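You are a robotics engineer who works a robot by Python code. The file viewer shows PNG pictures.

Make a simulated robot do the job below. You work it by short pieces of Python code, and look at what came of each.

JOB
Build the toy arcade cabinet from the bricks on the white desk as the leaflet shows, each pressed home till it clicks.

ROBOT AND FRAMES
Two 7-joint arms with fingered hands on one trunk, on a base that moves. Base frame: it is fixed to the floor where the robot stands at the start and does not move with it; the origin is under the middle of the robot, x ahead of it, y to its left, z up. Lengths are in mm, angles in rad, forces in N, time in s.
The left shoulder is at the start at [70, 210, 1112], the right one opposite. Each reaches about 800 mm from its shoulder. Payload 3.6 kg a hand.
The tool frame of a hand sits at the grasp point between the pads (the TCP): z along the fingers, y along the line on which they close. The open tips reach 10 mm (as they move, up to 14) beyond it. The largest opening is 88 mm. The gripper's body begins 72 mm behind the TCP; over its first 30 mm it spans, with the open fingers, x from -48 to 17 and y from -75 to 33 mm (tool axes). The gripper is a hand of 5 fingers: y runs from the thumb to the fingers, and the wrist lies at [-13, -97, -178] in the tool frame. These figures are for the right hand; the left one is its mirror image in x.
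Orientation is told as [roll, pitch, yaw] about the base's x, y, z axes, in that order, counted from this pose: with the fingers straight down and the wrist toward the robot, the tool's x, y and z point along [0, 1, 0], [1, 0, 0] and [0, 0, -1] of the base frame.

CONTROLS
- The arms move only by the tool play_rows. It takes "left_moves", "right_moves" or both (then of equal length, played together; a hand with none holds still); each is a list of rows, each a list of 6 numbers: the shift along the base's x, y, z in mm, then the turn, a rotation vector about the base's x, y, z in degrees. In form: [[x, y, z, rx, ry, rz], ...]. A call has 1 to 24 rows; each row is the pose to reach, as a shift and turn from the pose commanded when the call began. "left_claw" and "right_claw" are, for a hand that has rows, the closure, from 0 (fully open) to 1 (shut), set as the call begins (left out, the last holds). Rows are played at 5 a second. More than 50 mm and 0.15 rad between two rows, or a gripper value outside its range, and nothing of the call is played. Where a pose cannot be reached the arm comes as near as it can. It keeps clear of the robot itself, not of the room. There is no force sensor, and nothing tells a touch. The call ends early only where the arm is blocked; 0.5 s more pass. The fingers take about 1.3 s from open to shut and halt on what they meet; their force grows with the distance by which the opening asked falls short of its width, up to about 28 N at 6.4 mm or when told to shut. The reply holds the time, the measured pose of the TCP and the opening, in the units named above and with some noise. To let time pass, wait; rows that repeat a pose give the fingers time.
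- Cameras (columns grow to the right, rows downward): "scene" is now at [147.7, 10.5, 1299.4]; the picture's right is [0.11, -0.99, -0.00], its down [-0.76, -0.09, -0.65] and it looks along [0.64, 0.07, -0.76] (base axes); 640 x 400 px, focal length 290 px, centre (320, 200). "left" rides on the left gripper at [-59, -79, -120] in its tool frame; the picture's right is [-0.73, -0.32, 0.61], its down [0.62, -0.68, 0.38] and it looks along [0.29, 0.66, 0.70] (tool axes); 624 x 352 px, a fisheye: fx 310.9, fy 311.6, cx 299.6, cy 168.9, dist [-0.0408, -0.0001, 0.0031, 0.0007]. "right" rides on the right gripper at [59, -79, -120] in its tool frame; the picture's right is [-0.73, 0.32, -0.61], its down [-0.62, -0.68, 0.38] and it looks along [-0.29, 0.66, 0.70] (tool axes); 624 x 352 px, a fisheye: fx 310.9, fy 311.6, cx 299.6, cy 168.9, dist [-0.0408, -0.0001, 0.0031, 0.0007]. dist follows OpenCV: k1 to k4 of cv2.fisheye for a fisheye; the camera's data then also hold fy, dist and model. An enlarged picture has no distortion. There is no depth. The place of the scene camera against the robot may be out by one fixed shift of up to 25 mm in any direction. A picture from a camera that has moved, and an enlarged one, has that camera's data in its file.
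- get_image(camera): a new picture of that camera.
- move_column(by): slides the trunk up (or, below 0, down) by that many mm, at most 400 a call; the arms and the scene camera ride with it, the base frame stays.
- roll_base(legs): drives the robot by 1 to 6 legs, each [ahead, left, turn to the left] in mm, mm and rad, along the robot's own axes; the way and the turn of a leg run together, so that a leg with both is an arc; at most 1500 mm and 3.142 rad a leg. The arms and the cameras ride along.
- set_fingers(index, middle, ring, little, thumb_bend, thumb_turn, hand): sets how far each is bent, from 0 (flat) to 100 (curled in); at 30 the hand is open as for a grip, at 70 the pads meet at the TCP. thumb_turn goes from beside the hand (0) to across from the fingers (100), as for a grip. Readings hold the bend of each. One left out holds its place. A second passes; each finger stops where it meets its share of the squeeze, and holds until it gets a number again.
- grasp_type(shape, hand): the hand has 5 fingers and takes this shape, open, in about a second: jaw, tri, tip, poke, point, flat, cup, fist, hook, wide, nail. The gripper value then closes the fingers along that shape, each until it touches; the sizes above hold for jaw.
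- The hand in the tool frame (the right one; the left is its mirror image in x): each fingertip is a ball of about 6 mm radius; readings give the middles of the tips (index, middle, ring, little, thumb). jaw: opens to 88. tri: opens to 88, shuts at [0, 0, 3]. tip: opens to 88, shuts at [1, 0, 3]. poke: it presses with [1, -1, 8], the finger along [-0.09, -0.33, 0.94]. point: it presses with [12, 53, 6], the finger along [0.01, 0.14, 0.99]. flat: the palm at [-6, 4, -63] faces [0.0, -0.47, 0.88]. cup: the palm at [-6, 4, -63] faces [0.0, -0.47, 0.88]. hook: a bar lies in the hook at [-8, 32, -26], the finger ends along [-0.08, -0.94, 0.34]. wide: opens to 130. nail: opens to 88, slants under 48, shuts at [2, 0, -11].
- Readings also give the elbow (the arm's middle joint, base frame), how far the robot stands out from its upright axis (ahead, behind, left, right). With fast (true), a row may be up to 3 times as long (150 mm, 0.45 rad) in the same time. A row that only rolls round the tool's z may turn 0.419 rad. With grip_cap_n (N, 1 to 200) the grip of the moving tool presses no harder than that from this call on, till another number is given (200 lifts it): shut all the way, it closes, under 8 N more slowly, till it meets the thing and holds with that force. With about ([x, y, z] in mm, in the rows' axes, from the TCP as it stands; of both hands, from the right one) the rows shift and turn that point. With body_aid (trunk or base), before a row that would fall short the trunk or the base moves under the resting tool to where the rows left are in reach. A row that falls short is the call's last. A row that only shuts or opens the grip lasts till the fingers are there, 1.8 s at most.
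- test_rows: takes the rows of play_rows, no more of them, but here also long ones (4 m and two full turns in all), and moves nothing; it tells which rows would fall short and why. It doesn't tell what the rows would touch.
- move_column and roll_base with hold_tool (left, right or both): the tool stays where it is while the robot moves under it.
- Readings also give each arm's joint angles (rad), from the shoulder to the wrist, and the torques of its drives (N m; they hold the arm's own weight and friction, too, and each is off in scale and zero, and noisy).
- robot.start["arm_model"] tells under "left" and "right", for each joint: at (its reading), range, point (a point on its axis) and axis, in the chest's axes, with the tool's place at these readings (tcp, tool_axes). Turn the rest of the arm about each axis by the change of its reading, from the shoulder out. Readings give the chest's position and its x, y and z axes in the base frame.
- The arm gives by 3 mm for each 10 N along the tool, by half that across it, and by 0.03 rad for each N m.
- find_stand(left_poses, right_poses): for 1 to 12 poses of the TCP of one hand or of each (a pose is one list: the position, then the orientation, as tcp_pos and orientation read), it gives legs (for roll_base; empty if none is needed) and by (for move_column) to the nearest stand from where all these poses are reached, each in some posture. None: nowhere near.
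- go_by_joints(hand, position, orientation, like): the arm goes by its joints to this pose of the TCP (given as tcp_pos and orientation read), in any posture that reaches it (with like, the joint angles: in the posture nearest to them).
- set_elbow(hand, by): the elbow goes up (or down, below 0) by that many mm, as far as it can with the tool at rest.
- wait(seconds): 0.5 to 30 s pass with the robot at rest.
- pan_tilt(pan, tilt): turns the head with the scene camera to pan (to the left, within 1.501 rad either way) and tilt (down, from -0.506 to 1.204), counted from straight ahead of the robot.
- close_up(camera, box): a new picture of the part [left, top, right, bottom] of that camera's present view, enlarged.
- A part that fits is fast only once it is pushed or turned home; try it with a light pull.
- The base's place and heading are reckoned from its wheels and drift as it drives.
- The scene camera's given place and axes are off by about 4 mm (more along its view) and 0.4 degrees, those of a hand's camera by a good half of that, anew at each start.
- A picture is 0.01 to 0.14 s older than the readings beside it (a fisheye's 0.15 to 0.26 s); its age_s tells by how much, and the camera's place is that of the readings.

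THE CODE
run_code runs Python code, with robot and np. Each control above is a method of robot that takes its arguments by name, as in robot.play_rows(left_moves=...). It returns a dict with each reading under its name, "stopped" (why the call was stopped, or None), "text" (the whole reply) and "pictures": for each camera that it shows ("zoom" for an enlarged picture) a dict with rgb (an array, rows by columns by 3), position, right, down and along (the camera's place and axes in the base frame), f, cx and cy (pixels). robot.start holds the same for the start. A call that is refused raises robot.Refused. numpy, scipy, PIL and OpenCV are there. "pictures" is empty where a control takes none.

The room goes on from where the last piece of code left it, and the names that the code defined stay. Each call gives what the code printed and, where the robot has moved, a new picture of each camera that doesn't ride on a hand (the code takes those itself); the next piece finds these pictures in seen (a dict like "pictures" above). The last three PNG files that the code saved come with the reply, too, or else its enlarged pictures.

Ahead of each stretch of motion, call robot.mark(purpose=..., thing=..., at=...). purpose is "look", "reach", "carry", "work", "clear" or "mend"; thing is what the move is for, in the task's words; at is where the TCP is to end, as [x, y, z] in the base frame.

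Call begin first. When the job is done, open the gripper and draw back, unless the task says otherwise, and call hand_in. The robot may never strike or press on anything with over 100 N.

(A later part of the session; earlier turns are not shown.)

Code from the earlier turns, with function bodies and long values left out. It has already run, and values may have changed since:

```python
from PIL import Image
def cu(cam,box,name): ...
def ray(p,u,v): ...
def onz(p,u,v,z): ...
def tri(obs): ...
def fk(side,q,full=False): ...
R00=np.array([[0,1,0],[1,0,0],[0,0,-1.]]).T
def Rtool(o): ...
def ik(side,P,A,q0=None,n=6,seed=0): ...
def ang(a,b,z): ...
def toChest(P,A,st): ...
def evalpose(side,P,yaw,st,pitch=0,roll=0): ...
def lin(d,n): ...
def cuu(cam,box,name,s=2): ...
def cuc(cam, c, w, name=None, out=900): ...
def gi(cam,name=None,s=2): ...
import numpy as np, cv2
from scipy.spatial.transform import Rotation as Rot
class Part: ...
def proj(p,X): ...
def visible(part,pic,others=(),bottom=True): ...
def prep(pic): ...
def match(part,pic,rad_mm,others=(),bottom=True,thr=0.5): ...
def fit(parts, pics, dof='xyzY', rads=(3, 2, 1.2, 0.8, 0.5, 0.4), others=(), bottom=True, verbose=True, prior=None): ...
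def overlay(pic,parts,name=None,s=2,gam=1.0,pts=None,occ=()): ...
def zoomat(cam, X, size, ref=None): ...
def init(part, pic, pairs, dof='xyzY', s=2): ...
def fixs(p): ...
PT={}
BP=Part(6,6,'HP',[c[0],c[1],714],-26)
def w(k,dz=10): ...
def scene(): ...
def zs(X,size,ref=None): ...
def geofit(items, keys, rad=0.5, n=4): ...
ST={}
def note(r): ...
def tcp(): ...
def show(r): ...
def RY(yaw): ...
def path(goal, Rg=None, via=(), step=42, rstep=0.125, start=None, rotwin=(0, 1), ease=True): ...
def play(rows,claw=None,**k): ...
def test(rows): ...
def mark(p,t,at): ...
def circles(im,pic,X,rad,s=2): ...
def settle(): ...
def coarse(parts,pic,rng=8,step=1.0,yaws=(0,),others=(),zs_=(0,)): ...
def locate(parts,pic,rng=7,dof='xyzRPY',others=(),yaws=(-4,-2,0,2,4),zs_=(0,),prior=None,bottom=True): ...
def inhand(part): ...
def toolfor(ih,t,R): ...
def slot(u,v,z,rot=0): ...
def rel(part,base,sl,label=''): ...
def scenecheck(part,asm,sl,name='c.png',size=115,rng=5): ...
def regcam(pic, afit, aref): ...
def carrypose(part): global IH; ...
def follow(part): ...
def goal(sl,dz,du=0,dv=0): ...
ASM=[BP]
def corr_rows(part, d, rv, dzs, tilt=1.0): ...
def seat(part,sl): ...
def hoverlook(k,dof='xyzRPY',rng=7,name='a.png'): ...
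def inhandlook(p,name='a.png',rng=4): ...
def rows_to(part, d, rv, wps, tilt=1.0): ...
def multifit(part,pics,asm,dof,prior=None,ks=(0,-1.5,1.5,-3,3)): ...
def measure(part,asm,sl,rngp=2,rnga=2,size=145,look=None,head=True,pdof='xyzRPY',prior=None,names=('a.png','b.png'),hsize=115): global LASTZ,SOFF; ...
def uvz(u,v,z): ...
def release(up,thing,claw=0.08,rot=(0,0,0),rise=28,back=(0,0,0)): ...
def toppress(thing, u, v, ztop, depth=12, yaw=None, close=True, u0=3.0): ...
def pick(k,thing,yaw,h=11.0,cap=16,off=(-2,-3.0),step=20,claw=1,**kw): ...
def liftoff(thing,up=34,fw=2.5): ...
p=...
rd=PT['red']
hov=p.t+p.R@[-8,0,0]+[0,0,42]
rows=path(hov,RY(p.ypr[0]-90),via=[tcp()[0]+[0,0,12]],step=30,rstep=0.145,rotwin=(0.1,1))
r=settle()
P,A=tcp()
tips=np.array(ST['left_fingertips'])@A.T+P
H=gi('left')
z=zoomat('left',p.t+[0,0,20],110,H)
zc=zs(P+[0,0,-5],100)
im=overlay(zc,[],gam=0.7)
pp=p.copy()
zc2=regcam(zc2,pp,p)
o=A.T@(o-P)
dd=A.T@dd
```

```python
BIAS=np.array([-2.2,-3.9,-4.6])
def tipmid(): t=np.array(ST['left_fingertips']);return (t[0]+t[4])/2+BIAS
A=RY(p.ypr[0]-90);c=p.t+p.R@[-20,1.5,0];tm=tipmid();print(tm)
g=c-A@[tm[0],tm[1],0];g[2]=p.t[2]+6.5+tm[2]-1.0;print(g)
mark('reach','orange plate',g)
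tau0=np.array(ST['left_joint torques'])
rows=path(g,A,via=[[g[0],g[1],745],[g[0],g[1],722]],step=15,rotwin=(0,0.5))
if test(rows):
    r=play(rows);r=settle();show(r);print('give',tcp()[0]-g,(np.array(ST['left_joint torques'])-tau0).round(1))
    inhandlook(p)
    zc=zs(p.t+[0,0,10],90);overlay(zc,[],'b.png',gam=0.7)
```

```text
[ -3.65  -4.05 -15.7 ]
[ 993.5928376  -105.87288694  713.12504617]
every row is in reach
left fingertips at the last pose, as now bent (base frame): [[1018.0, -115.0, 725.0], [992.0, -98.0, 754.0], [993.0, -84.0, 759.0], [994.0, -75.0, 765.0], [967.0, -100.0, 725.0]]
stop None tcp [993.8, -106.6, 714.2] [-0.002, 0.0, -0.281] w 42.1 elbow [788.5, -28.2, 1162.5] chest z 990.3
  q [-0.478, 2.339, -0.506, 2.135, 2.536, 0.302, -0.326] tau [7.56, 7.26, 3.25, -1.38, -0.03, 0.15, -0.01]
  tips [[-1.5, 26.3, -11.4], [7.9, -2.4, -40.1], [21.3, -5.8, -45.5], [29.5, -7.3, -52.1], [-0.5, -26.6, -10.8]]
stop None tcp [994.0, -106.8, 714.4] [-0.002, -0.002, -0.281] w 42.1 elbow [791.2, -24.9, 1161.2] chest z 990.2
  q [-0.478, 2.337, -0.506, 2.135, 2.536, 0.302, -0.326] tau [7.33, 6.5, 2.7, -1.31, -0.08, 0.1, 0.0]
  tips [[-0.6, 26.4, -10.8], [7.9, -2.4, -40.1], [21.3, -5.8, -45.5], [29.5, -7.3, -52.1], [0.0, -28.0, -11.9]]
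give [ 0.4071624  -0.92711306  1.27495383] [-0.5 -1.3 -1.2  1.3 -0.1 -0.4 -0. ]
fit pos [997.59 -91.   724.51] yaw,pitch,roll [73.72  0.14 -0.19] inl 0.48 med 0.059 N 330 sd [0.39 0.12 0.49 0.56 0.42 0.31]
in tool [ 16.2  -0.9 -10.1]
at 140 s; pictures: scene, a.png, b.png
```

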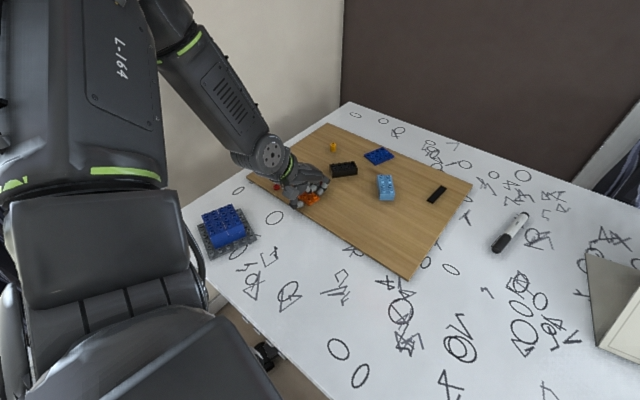

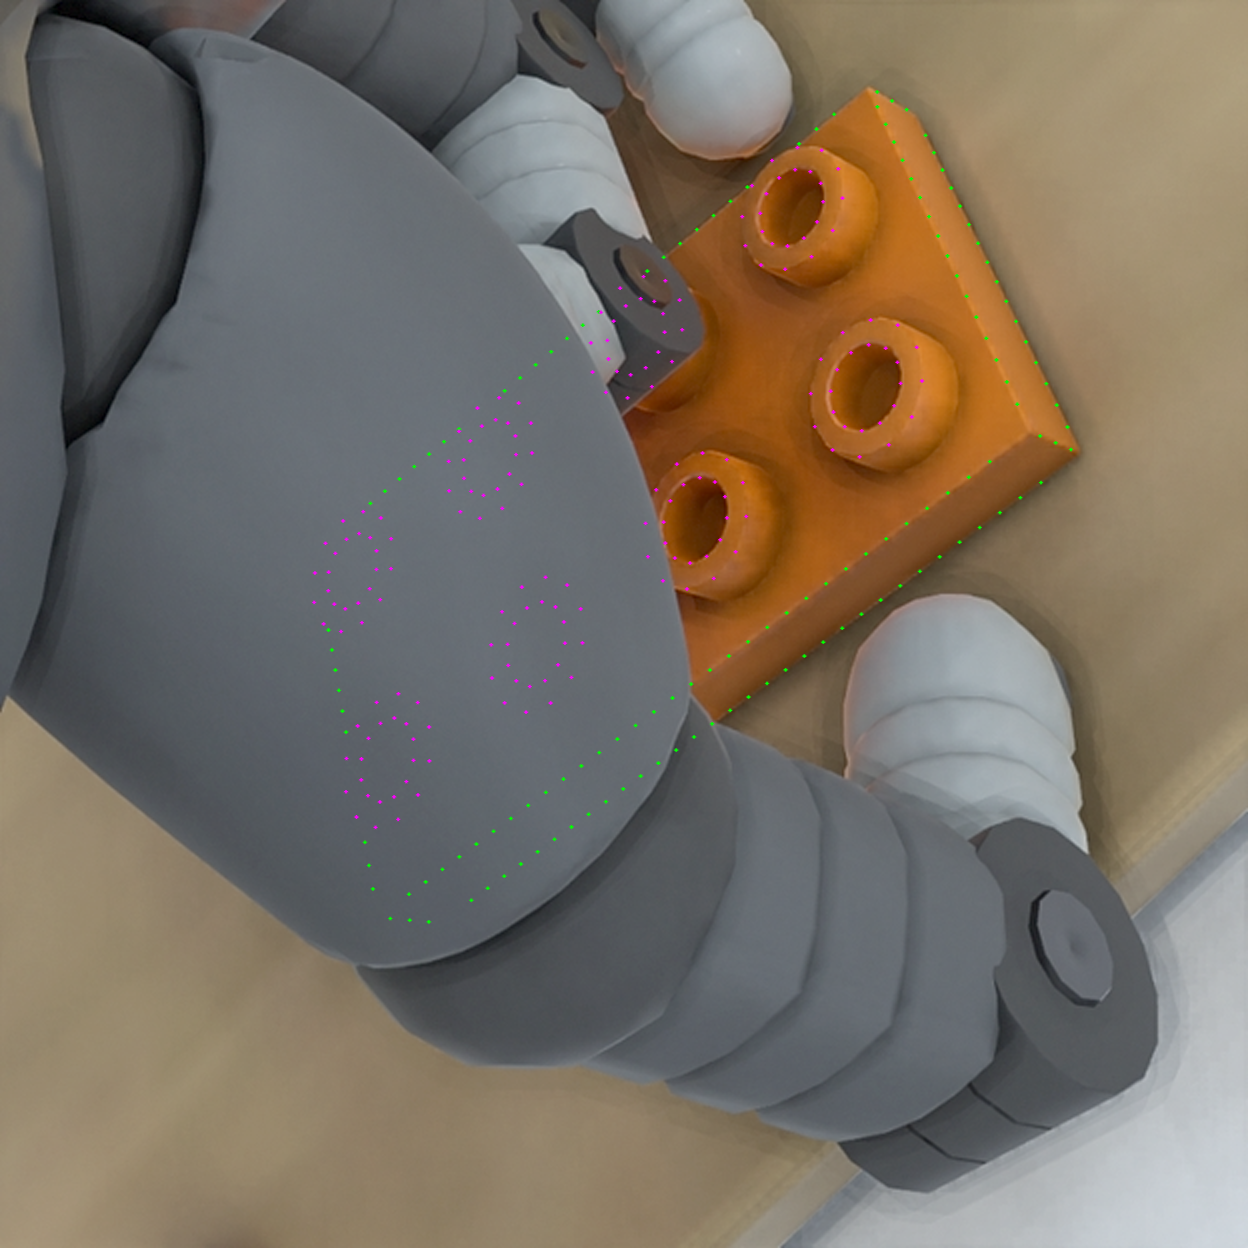

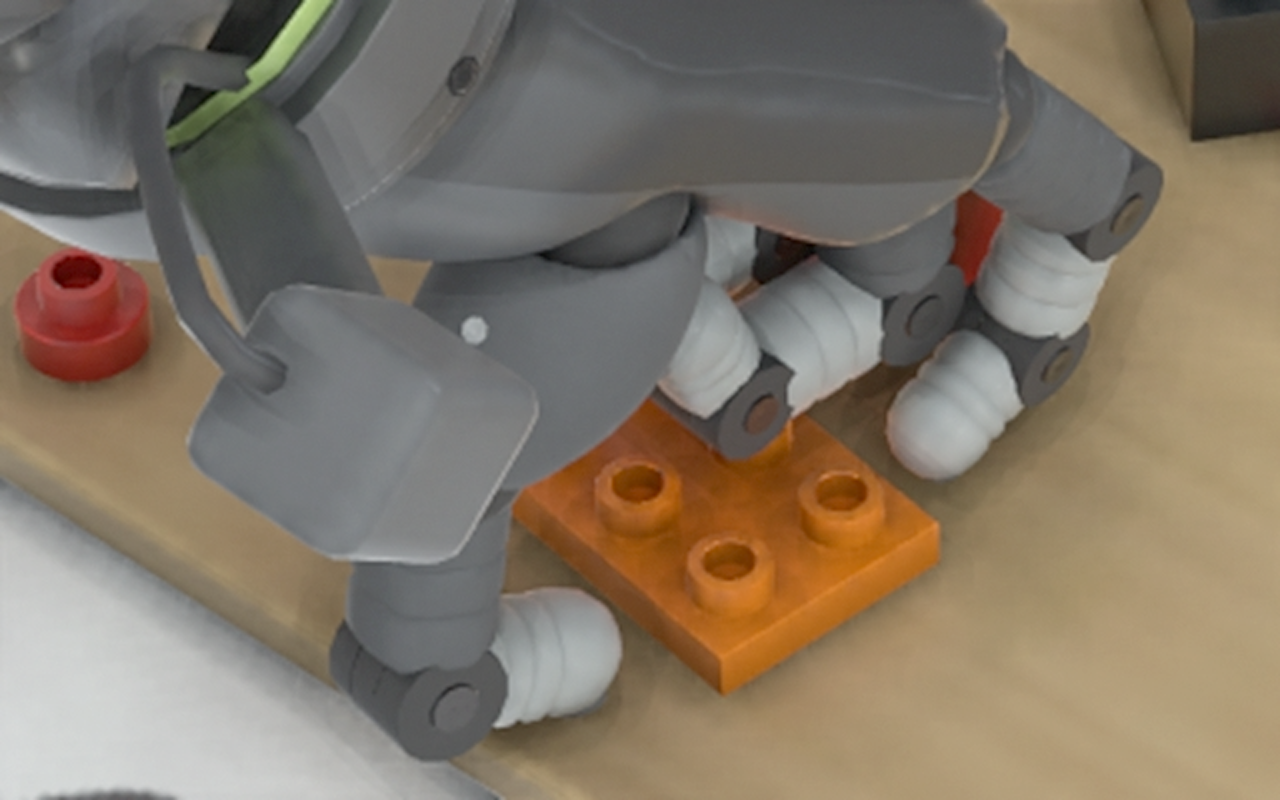

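```python
r=play([[0]*6],claw=1,grip_cap_n=5);r=settle();show(r)
inhandlook(p)
zc=zs(p.t+[0,0,10],90);overlay(zc,[],'b.png',gam=0.7)
```

```text
stop None tcp [994.1, -107.2, 713.8] [-0.003, -0.003, -0.282] w 29.9 elbow [791.2, -24.9, 1161.2] chest z 990.2
  q [-0.478, 2.337, -0.506, 2.135, 2.536, 0.304, -0.326] tau [6.22, 6.81, 2.38, -1.29, 0.03, -0.2, -0.08]
  tips [[-1.4, 19.0, -11.8], [7.9, -2.4, -40.1], [21.3, -5.8, -45.5], [29.5, -7.3, -52.1], [-0.6, -22.3, -10.5]]
stop None tcp [993.8, -107.0, 713.3] [-0.003, -0.001, -0.282] w 28.0 elbow [791.2, -24.9, 1161.2] chest z 990.2
  q [-0.478, 2.337, -0.506, 2.135, 2.534, 0.304, -0.326] tau [7.24, 7.43, 2.52, -1.95, 0.01, -0.03, 0.08]
  tips [[-1.9, 19.1, -11.5], [8.6, -3.7, -43.6], [20.8, -5.7, -49.4], [29.6, -6.5, -54.1], [-0.8, -21.5, -12.5]]
fit pos [995.46 -89.8  723.41] yaw,pitch,roll [72.39  0.34 -0.11] inl 0.40 med 0.069 N 331 sd [0.49 0.13 0.63 0.68 0.49 0.34]
in tool [ 17.   -3.2 -10.2]
at 141 s; pictures: scene, a.png, b.png
```

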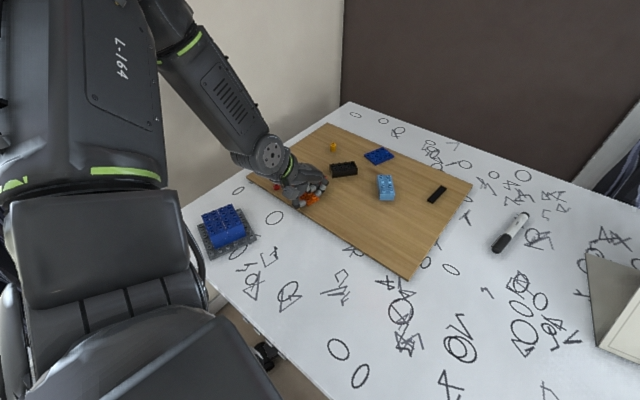

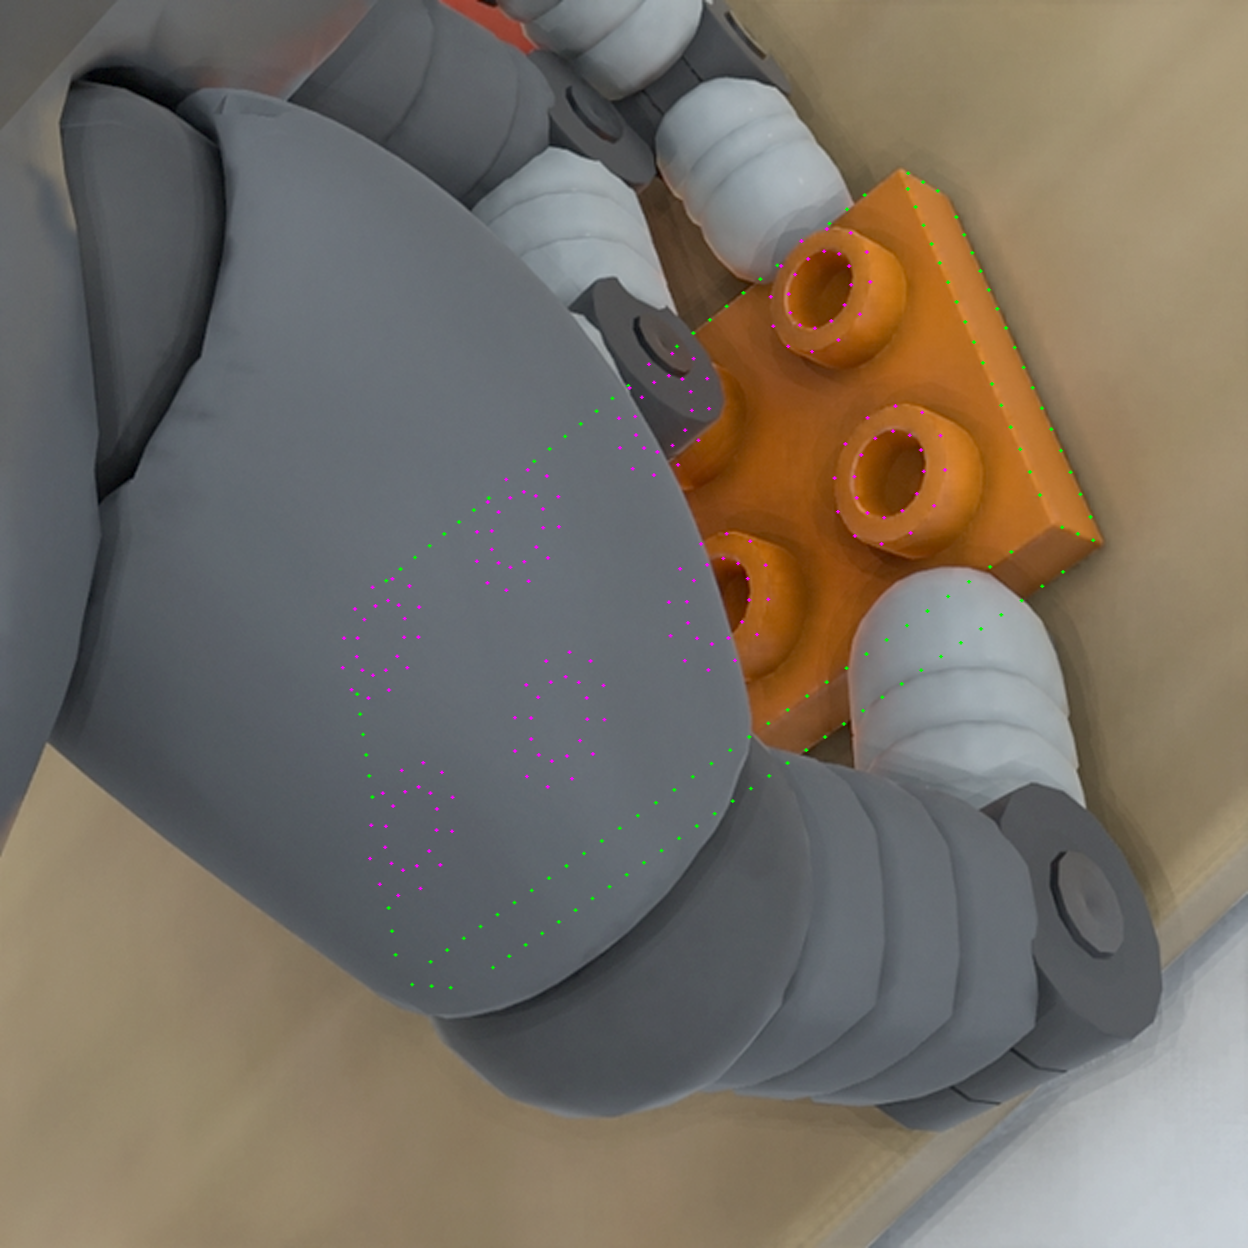

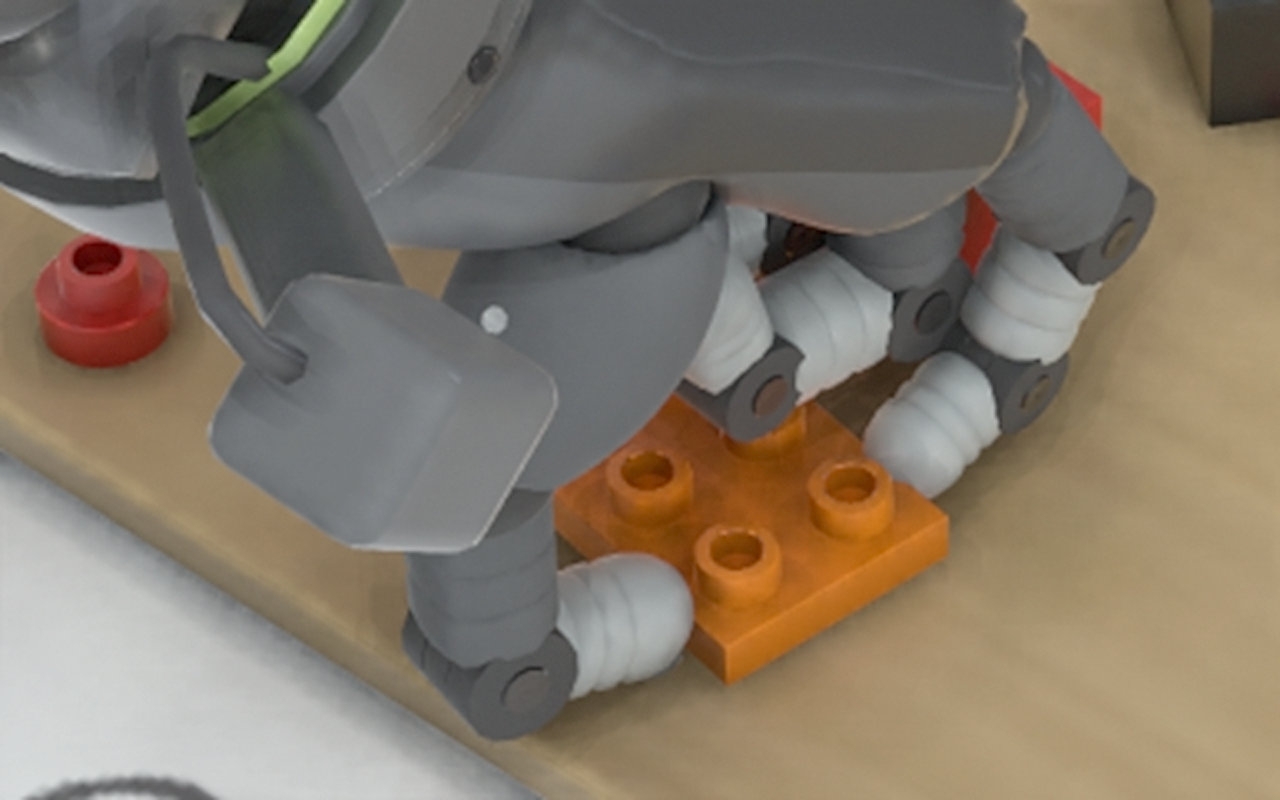

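```python
mark('carry','orange plate',tcp()[0]+[0,0,24])
r=play([[0,0,z,0,0,0] for z in (-1.8,-1.8,3,9,16,24)]);r=settle();show(r);follow(p)
inhandlook(p)
zc=zs(p.t+[0,0,0],90);overlay(zc,[],'b.png',gam=0.7)
```

```text
stop None tcp [991.7, -106.2, 736.6] [-0.003, 0.001, -0.28] w 26.8 elbow [772.7, -30.6, 1177.5] chest z 990.2
  q [-0.386, 2.372, -0.545, 2.162, 2.524, 0.25, -0.302] tau [8.64, 8.7, 3.7, -2.25, 0.06, 0.49, 0.08]
  tips [[-1.9, 19.1, -11.5], [7.1, -2.2, -46.7], [20.9, -4.3, -54.1], [31.5, -5.0, -59.0], [-2.2, -20.7, -10.9]]
stop None tcp [992.0, -106.2, 736.8] [-0.003, -0.001, -0.28] w 26.8 elbow [772.7, -30.6, 1177.5] chest z 990.2
  q [-0.386, 2.372, -0.545, 2.162, 2.524, 0.25, -0.302] tau [8.14, 7.66, 3.94, -2.15, -0.03, 0.54, 0.05]
  tips [[-1.9, 19.1, -11.5], [7.1, -2.2, -46.7], [20.9, -4.3, -54.1], [31.5, -5.0, -59.0], [-2.2, -20.7, -10.9]]
fit pos [994.99 -89.4  745.5 ] yaw,pitch,roll [72.66 -2.35 -5.41] inl 0.42 med 0.069 N 341 sd [0.41 0.13 0.5  0.61 0.48 0.33]
in tool [16.9 -1.8 -8.8]
at 143 s; pictures: scene, a.png, b.png
```

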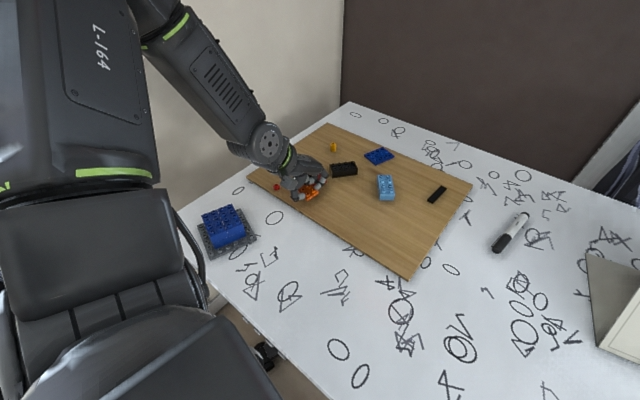

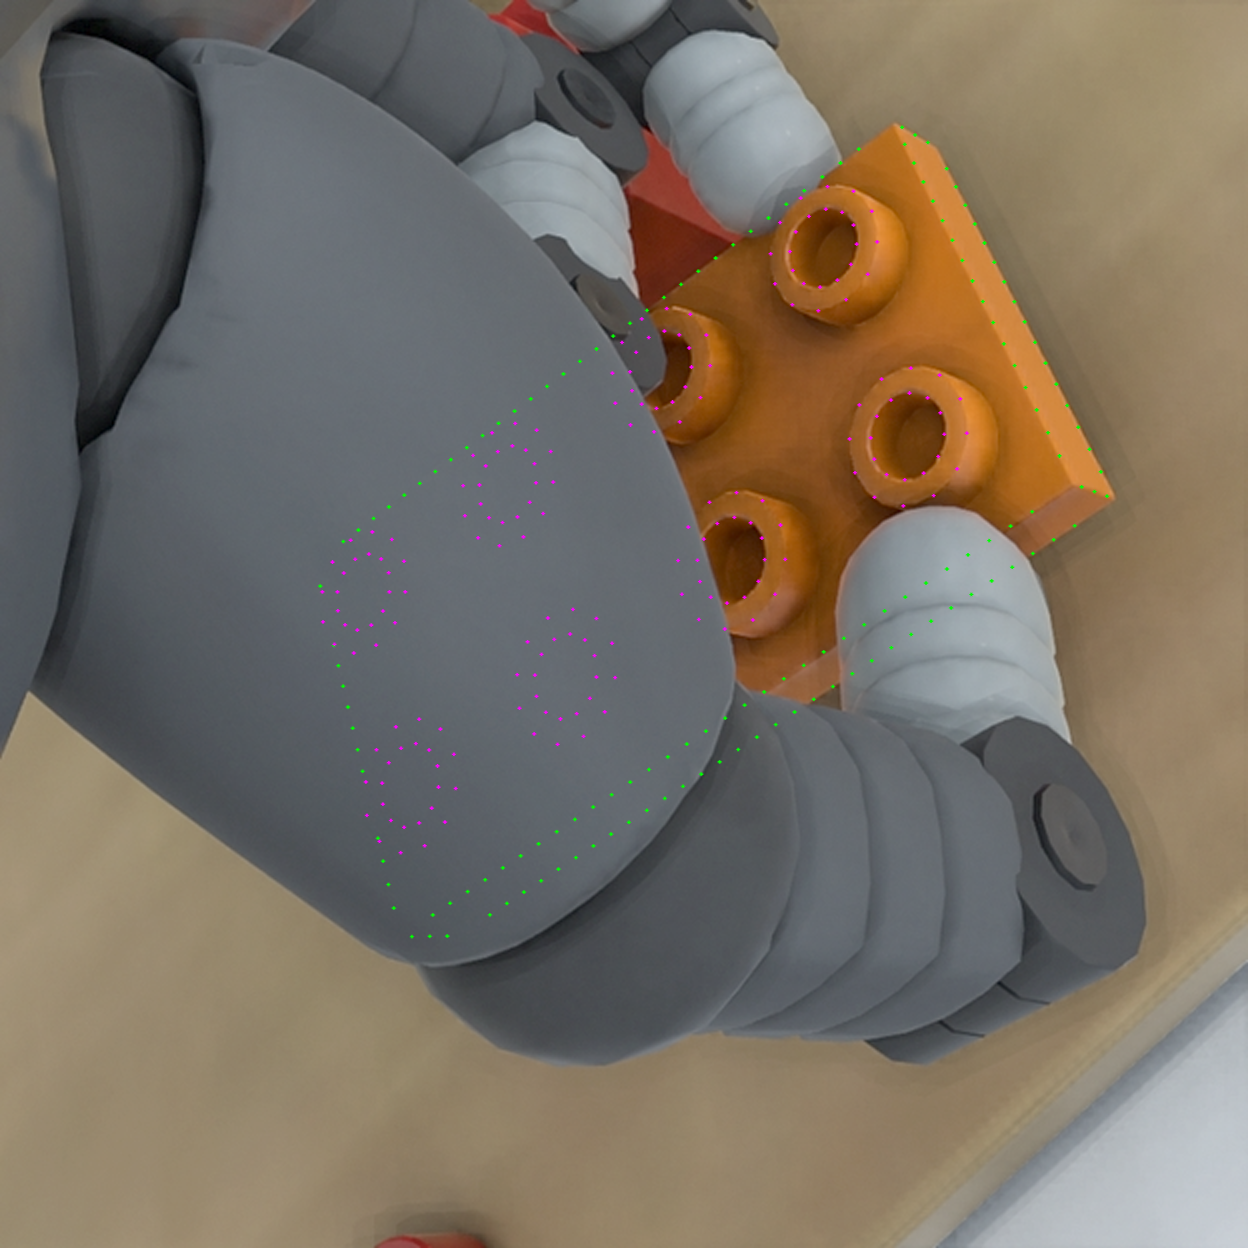

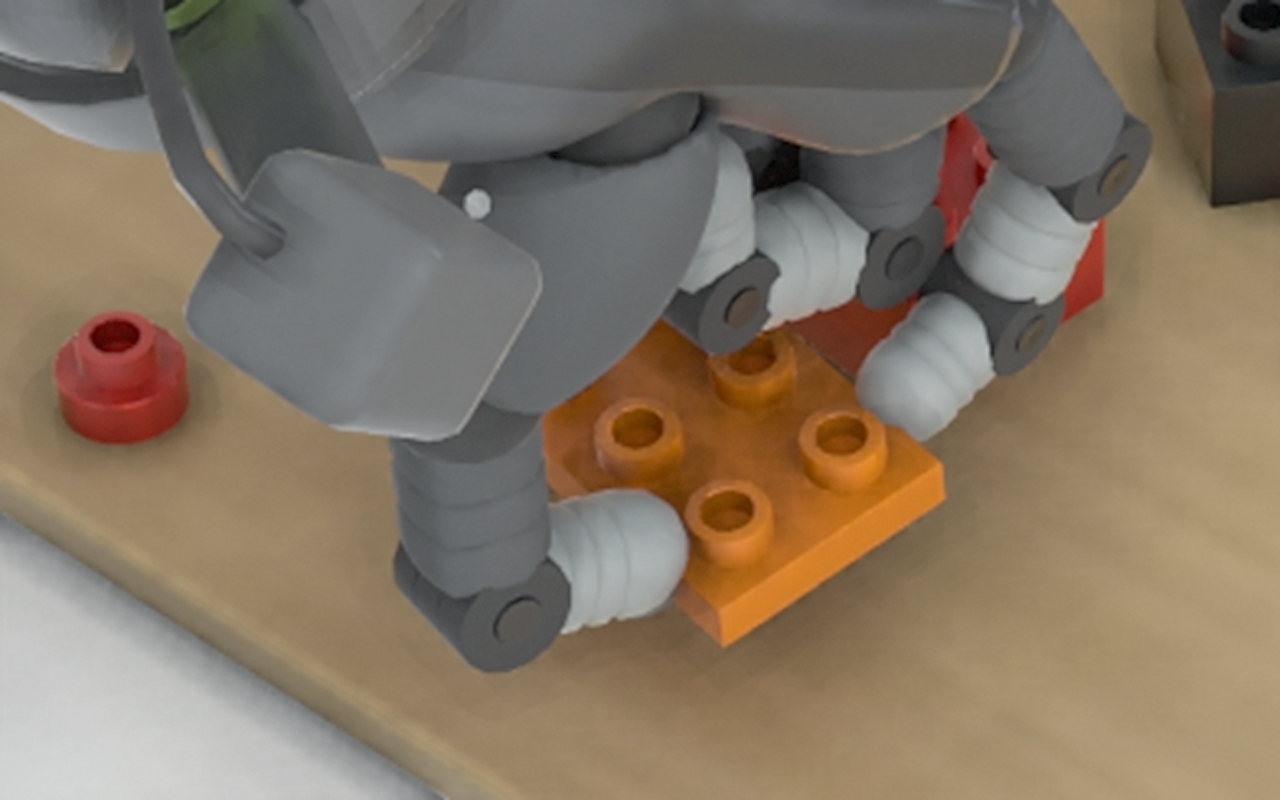

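```python
SL=(0,-16,44.8,0)
g,Ag=goal(SL,14);P0=tcp()[0];print(g,Rot.from_matrix(Ag@R00.T).as_euler('xyz',degrees=True))
rows=path(g,Ag,via=[P0+[-8,2,24],g+[60,-25,10]],step=30,rstep=0.12,rotwin=(0.08,0.92));print(len(rows));test(rows)
```

```text
[804.19901973 -15.07938093 767.01393224] [  -2.29978036    5.3155763  -115.11377404]
21
every row is in reach
left fingertips at the last pose, as now bent (base frame): [[795.0, -33.0, 777.0], [812.0, -21.0, 814.0], [826.0, -26.0, 821.0], [835.0, -30.0, 825.0], [812.0, 3.0, 781.0]]
at 143 s; pictures: scene
```

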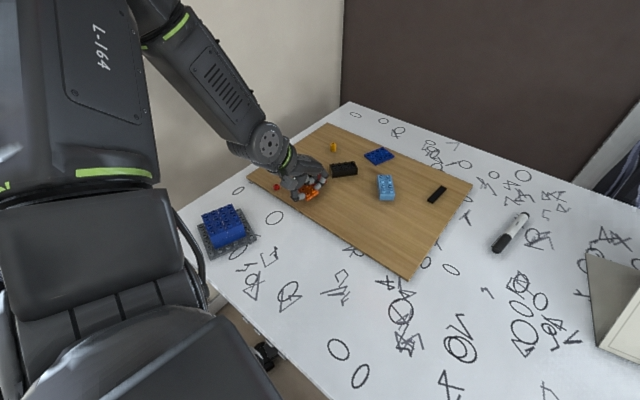

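```python
mark('carry','orange plate',g);r=play(rows);r=settle();follow(p)
inhandlook(p,'c.png')
d,rv=measure(p,ASM,SL,rngp=1,rnga=4,look=BP.t+uvz(-10,0,35),size=150)
```

```text
stop None tcp [804.2, -15.1, 768.4] [-0.044, 0.095, -2.01] w 26.1 elbow [602.8, 70.6, 1097.1] chest z 991.8
  q [0.757, 2.135, -1.271, 2.046, 2.323, -1.26, -2.032] tau [1.36, 7.76, 5.88, -1.46, 0.39, -0.09, 0.01]
  tips [[-1.9, 19.1, -11.5], [7.1, -2.2, -46.7], [20.9, -4.3, -54.1], [31.5, -5.0, -59.0], [-0.8, -21.1, -11.0]]
fit pos [821.71 -19.   777.04] yaw,pitch,roll [-26.34  -1.74  -0.24] inl 0.45 med 0.049 N 342 sd [0.1  0.37 0.55 0.48 0.62 0.29]
in tool [17.1 -4.8 -9. ]
fit pos [828.57  -7.69 715.72] yaw,pitch,roll [-2.641e+01 -2.500e-01 -1.000e-02] inl 0.79 med 0.109 N 1083 sd [0.03 0.03 0.1  0.06 0.06 0.03]
head inl 0.71 [-0.9 -6.6 -3.1]
joint pos [821.74 -19.58 776.31] yaw,pitch,roll [-26.42  -1.68  -0.54] inl 0.45 med 0.094
=> off u,v,z [-0.56  2.31 15.79] rot about u,v,z [-0.53 -1.42 -0.02]
at 148 s; pictures: scene, c.png, b.png, a.png
```

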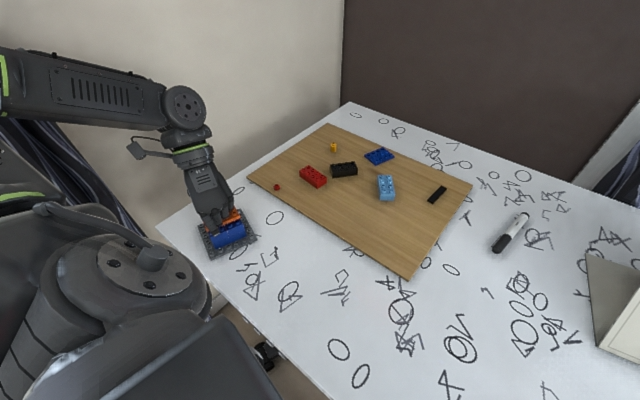

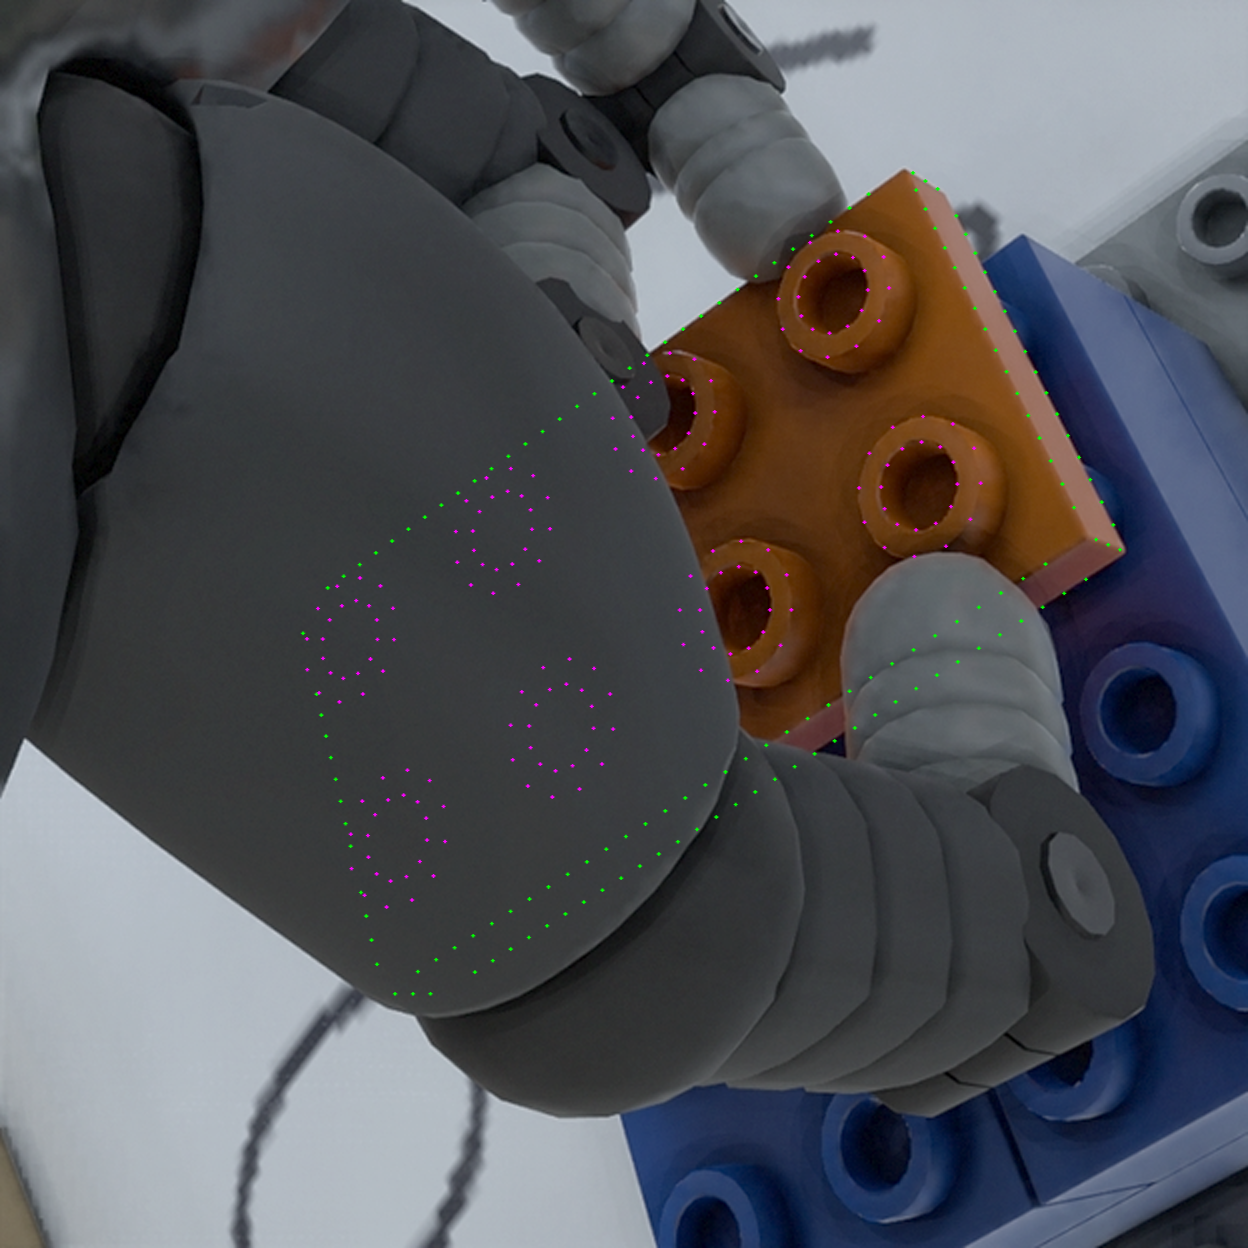

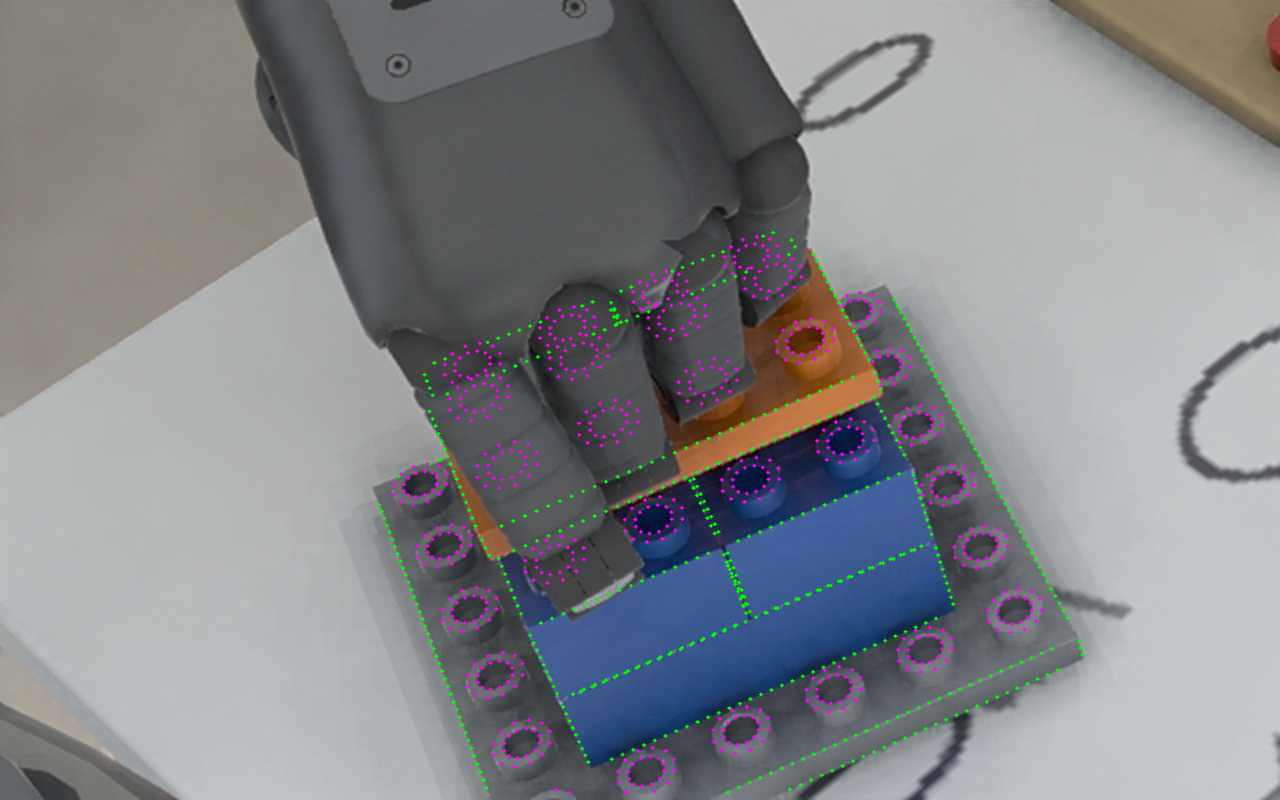

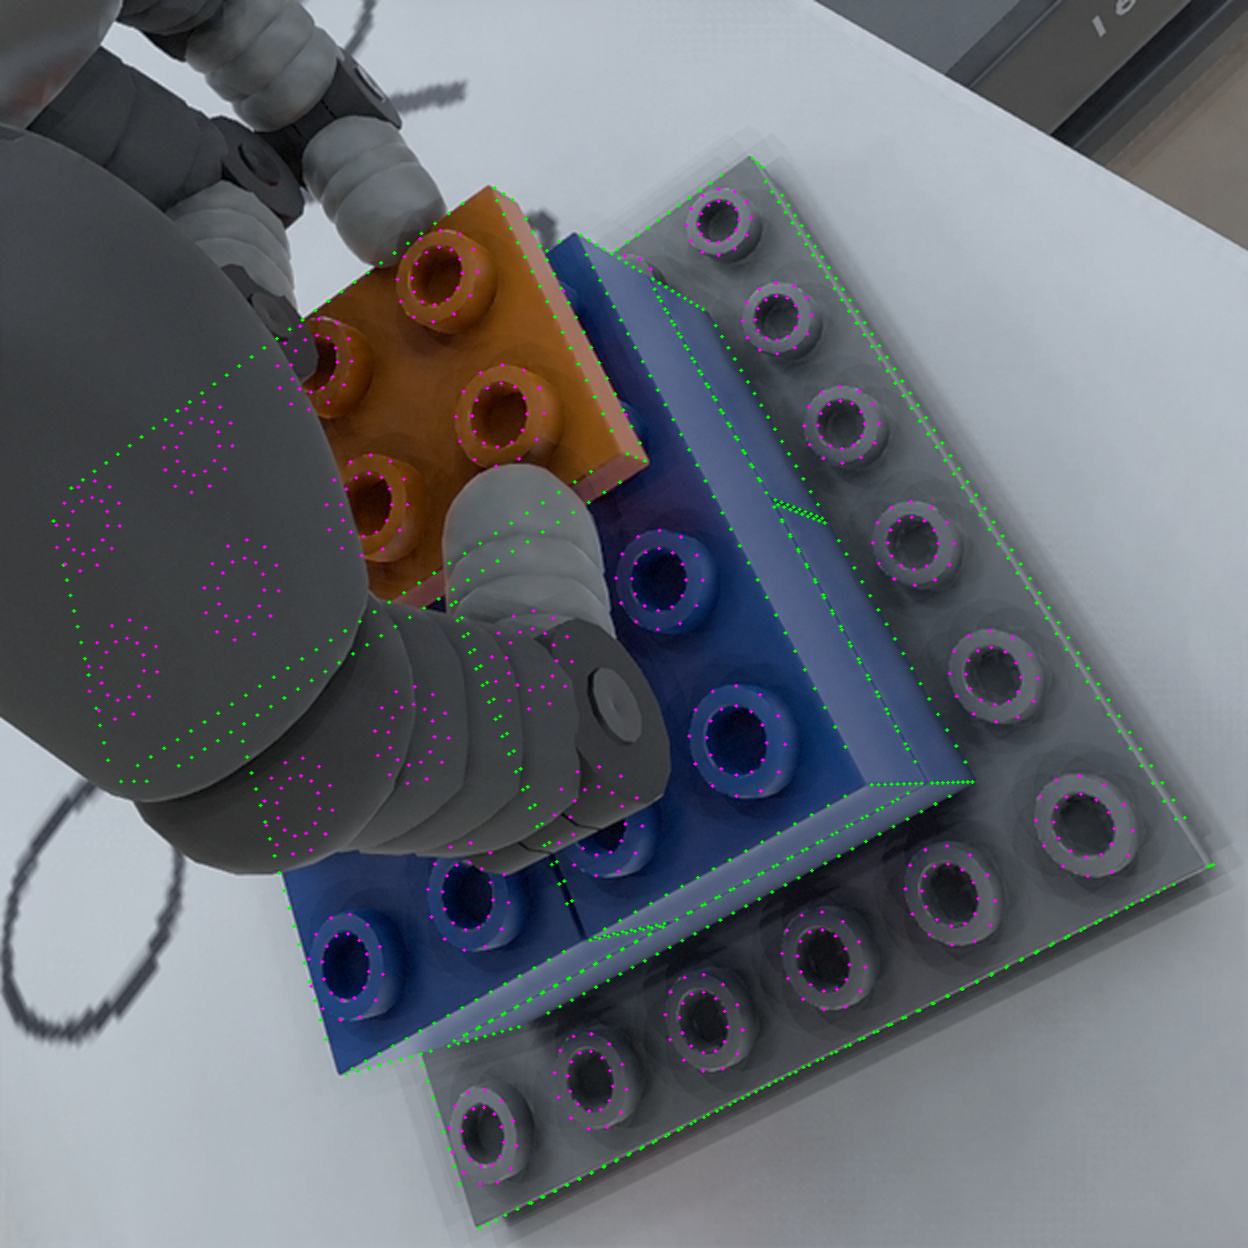

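```python
carrypose(p);rows=rows_to(p,d,rv,[(0,0.6,12),(0,0,8),(0,0,5.8)])
mark('carry','orange plate',tcp()[0]+rows[-1][:3]);r=play(rows);r=settle();follow(p)
d,rv=measure(p,ASM,SL,rngp=3,rnga=2,look=BP.t+uvz(-10,0,35),size=150)
```

```text
stop None tcp [804.8, -17.7, 758.4] [-0.071, 0.1, -2.01] w 26.1 elbow [611.8, 72.1, 1094.8] chest z 991.8
  q [0.737, 2.107, -1.269, 2.044, 2.297, -1.246, -2.0] tau [1.43, 7.82, 5.76, -1.23, 0.29, -0.06, 0.02]
  tips [[-1.9, 19.1, -11.5], [7.1, -2.2, -46.7], [20.9, -4.3, -54.1], [31.5, -5.0, -59.0], [-0.8, -21.1, -11.0]]
fit pos [829.29  -8.52 716.05] yaw,pitch,roll [-26.38  -0.2   -0.04] inl 0.81 med 0.104 N 1076 sd [0.03 0.03 0.1  0.06 0.05 0.03]
head inl 0.64 [-1.8 -6.3 -3. ]
joint pos [822.25 -22.55 766.85] yaw,pitch,roll [-26.56   0.    -0.5 ] inl 0.46 med 0.121
=> off u,v,z [0.1  0.27 5.99] rot about u,v,z [-0.46  0.2  -0.18]
at 150 s; pictures: scene, b.png, a.png
```

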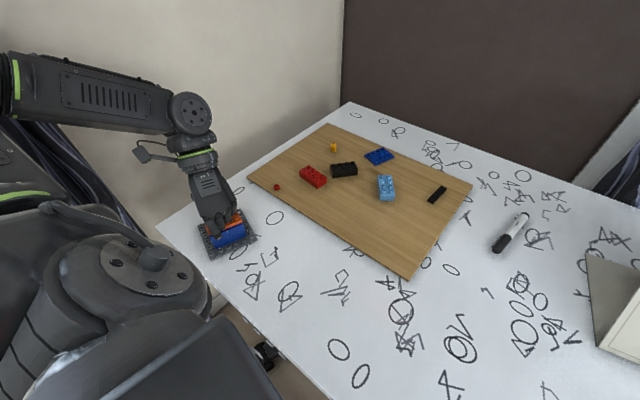

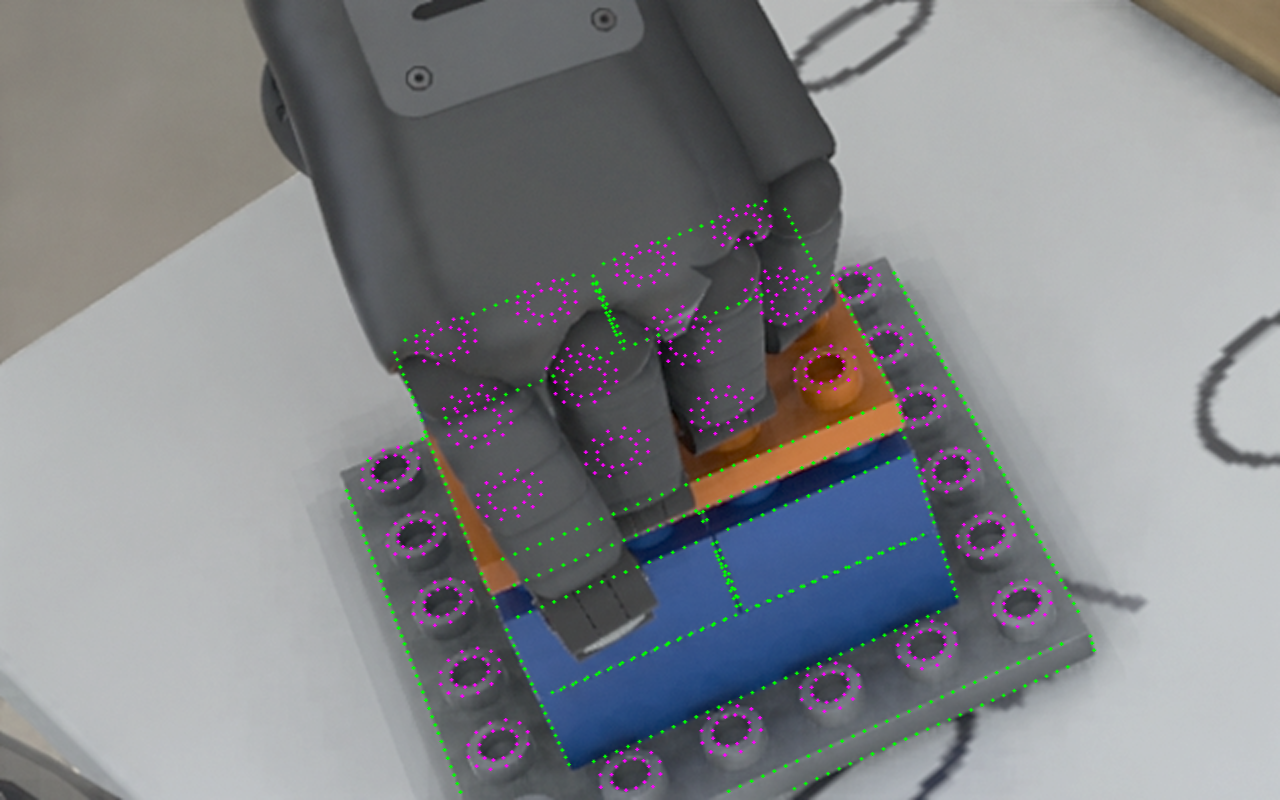

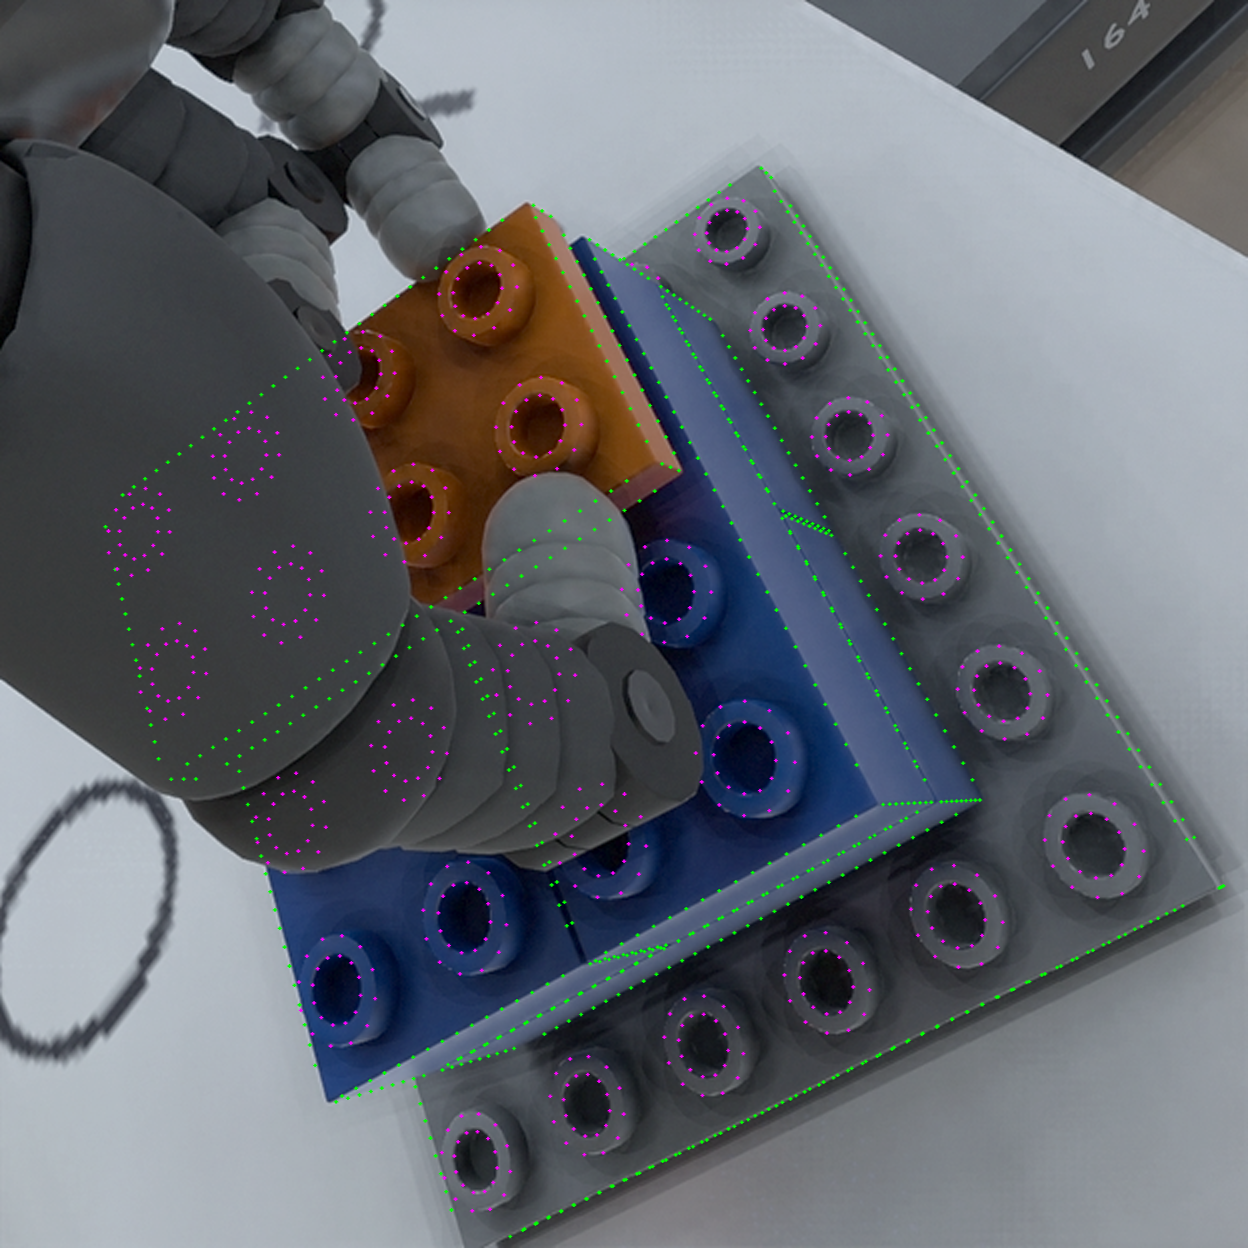

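```python
carrypose(p);rows=rows_to(p,d,rv,[(0,0,5),(0,0,3.6),(0,0,2.3)],tilt=0.5)
mark('work','orange plate',tcp()[0]+rows[-1][:3]);r=play(rows);r=settle();follow(p)
d,rv=measure(p,ASM,SL,rngp=2,rnga=2,look=BP.t+uvz(-10,0,35),size=150)
```

```text
stop None tcp [804.2, -17.9, 754.5] [-0.068, 0.107, -2.01] w 26.2 elbow [613.1, 71.3, 1093.9] chest z 991.9
  q [0.735, 2.105, -1.276, 2.051, 2.288, -1.23, -1.998] tau [0.99, 7.77, 5.76, -1.76, 0.17, 0.24, -0.03]
  tips [[-1.9, 19.1, -11.5], [7.1, -2.2, -46.7], [20.9, -4.3, -54.1], [31.5, -5.0, -59.0], [-2.4, -20.7, -11.3]]
fit pos [829.35  -7.79 716.26] yaw,pitch,roll [-26.09  -0.27  -0.03] inl 0.80 med 0.105 N 1020 sd [0.03 0.03 0.09 0.06 0.06 0.03]
head inl 0.59 [-1.7 -7.2 -3.6]
joint pos [822.16 -21.83 764.73] yaw,pitch,roll [-26.01  -0.93  -0.31] inl 0.44 med 0.094
=> off u,v,z [-0.05  0.2   3.66] rot about u,v,z [-0.28 -0.66  0.08]
at 151 s; pictures: scene, b.png, a.png
```

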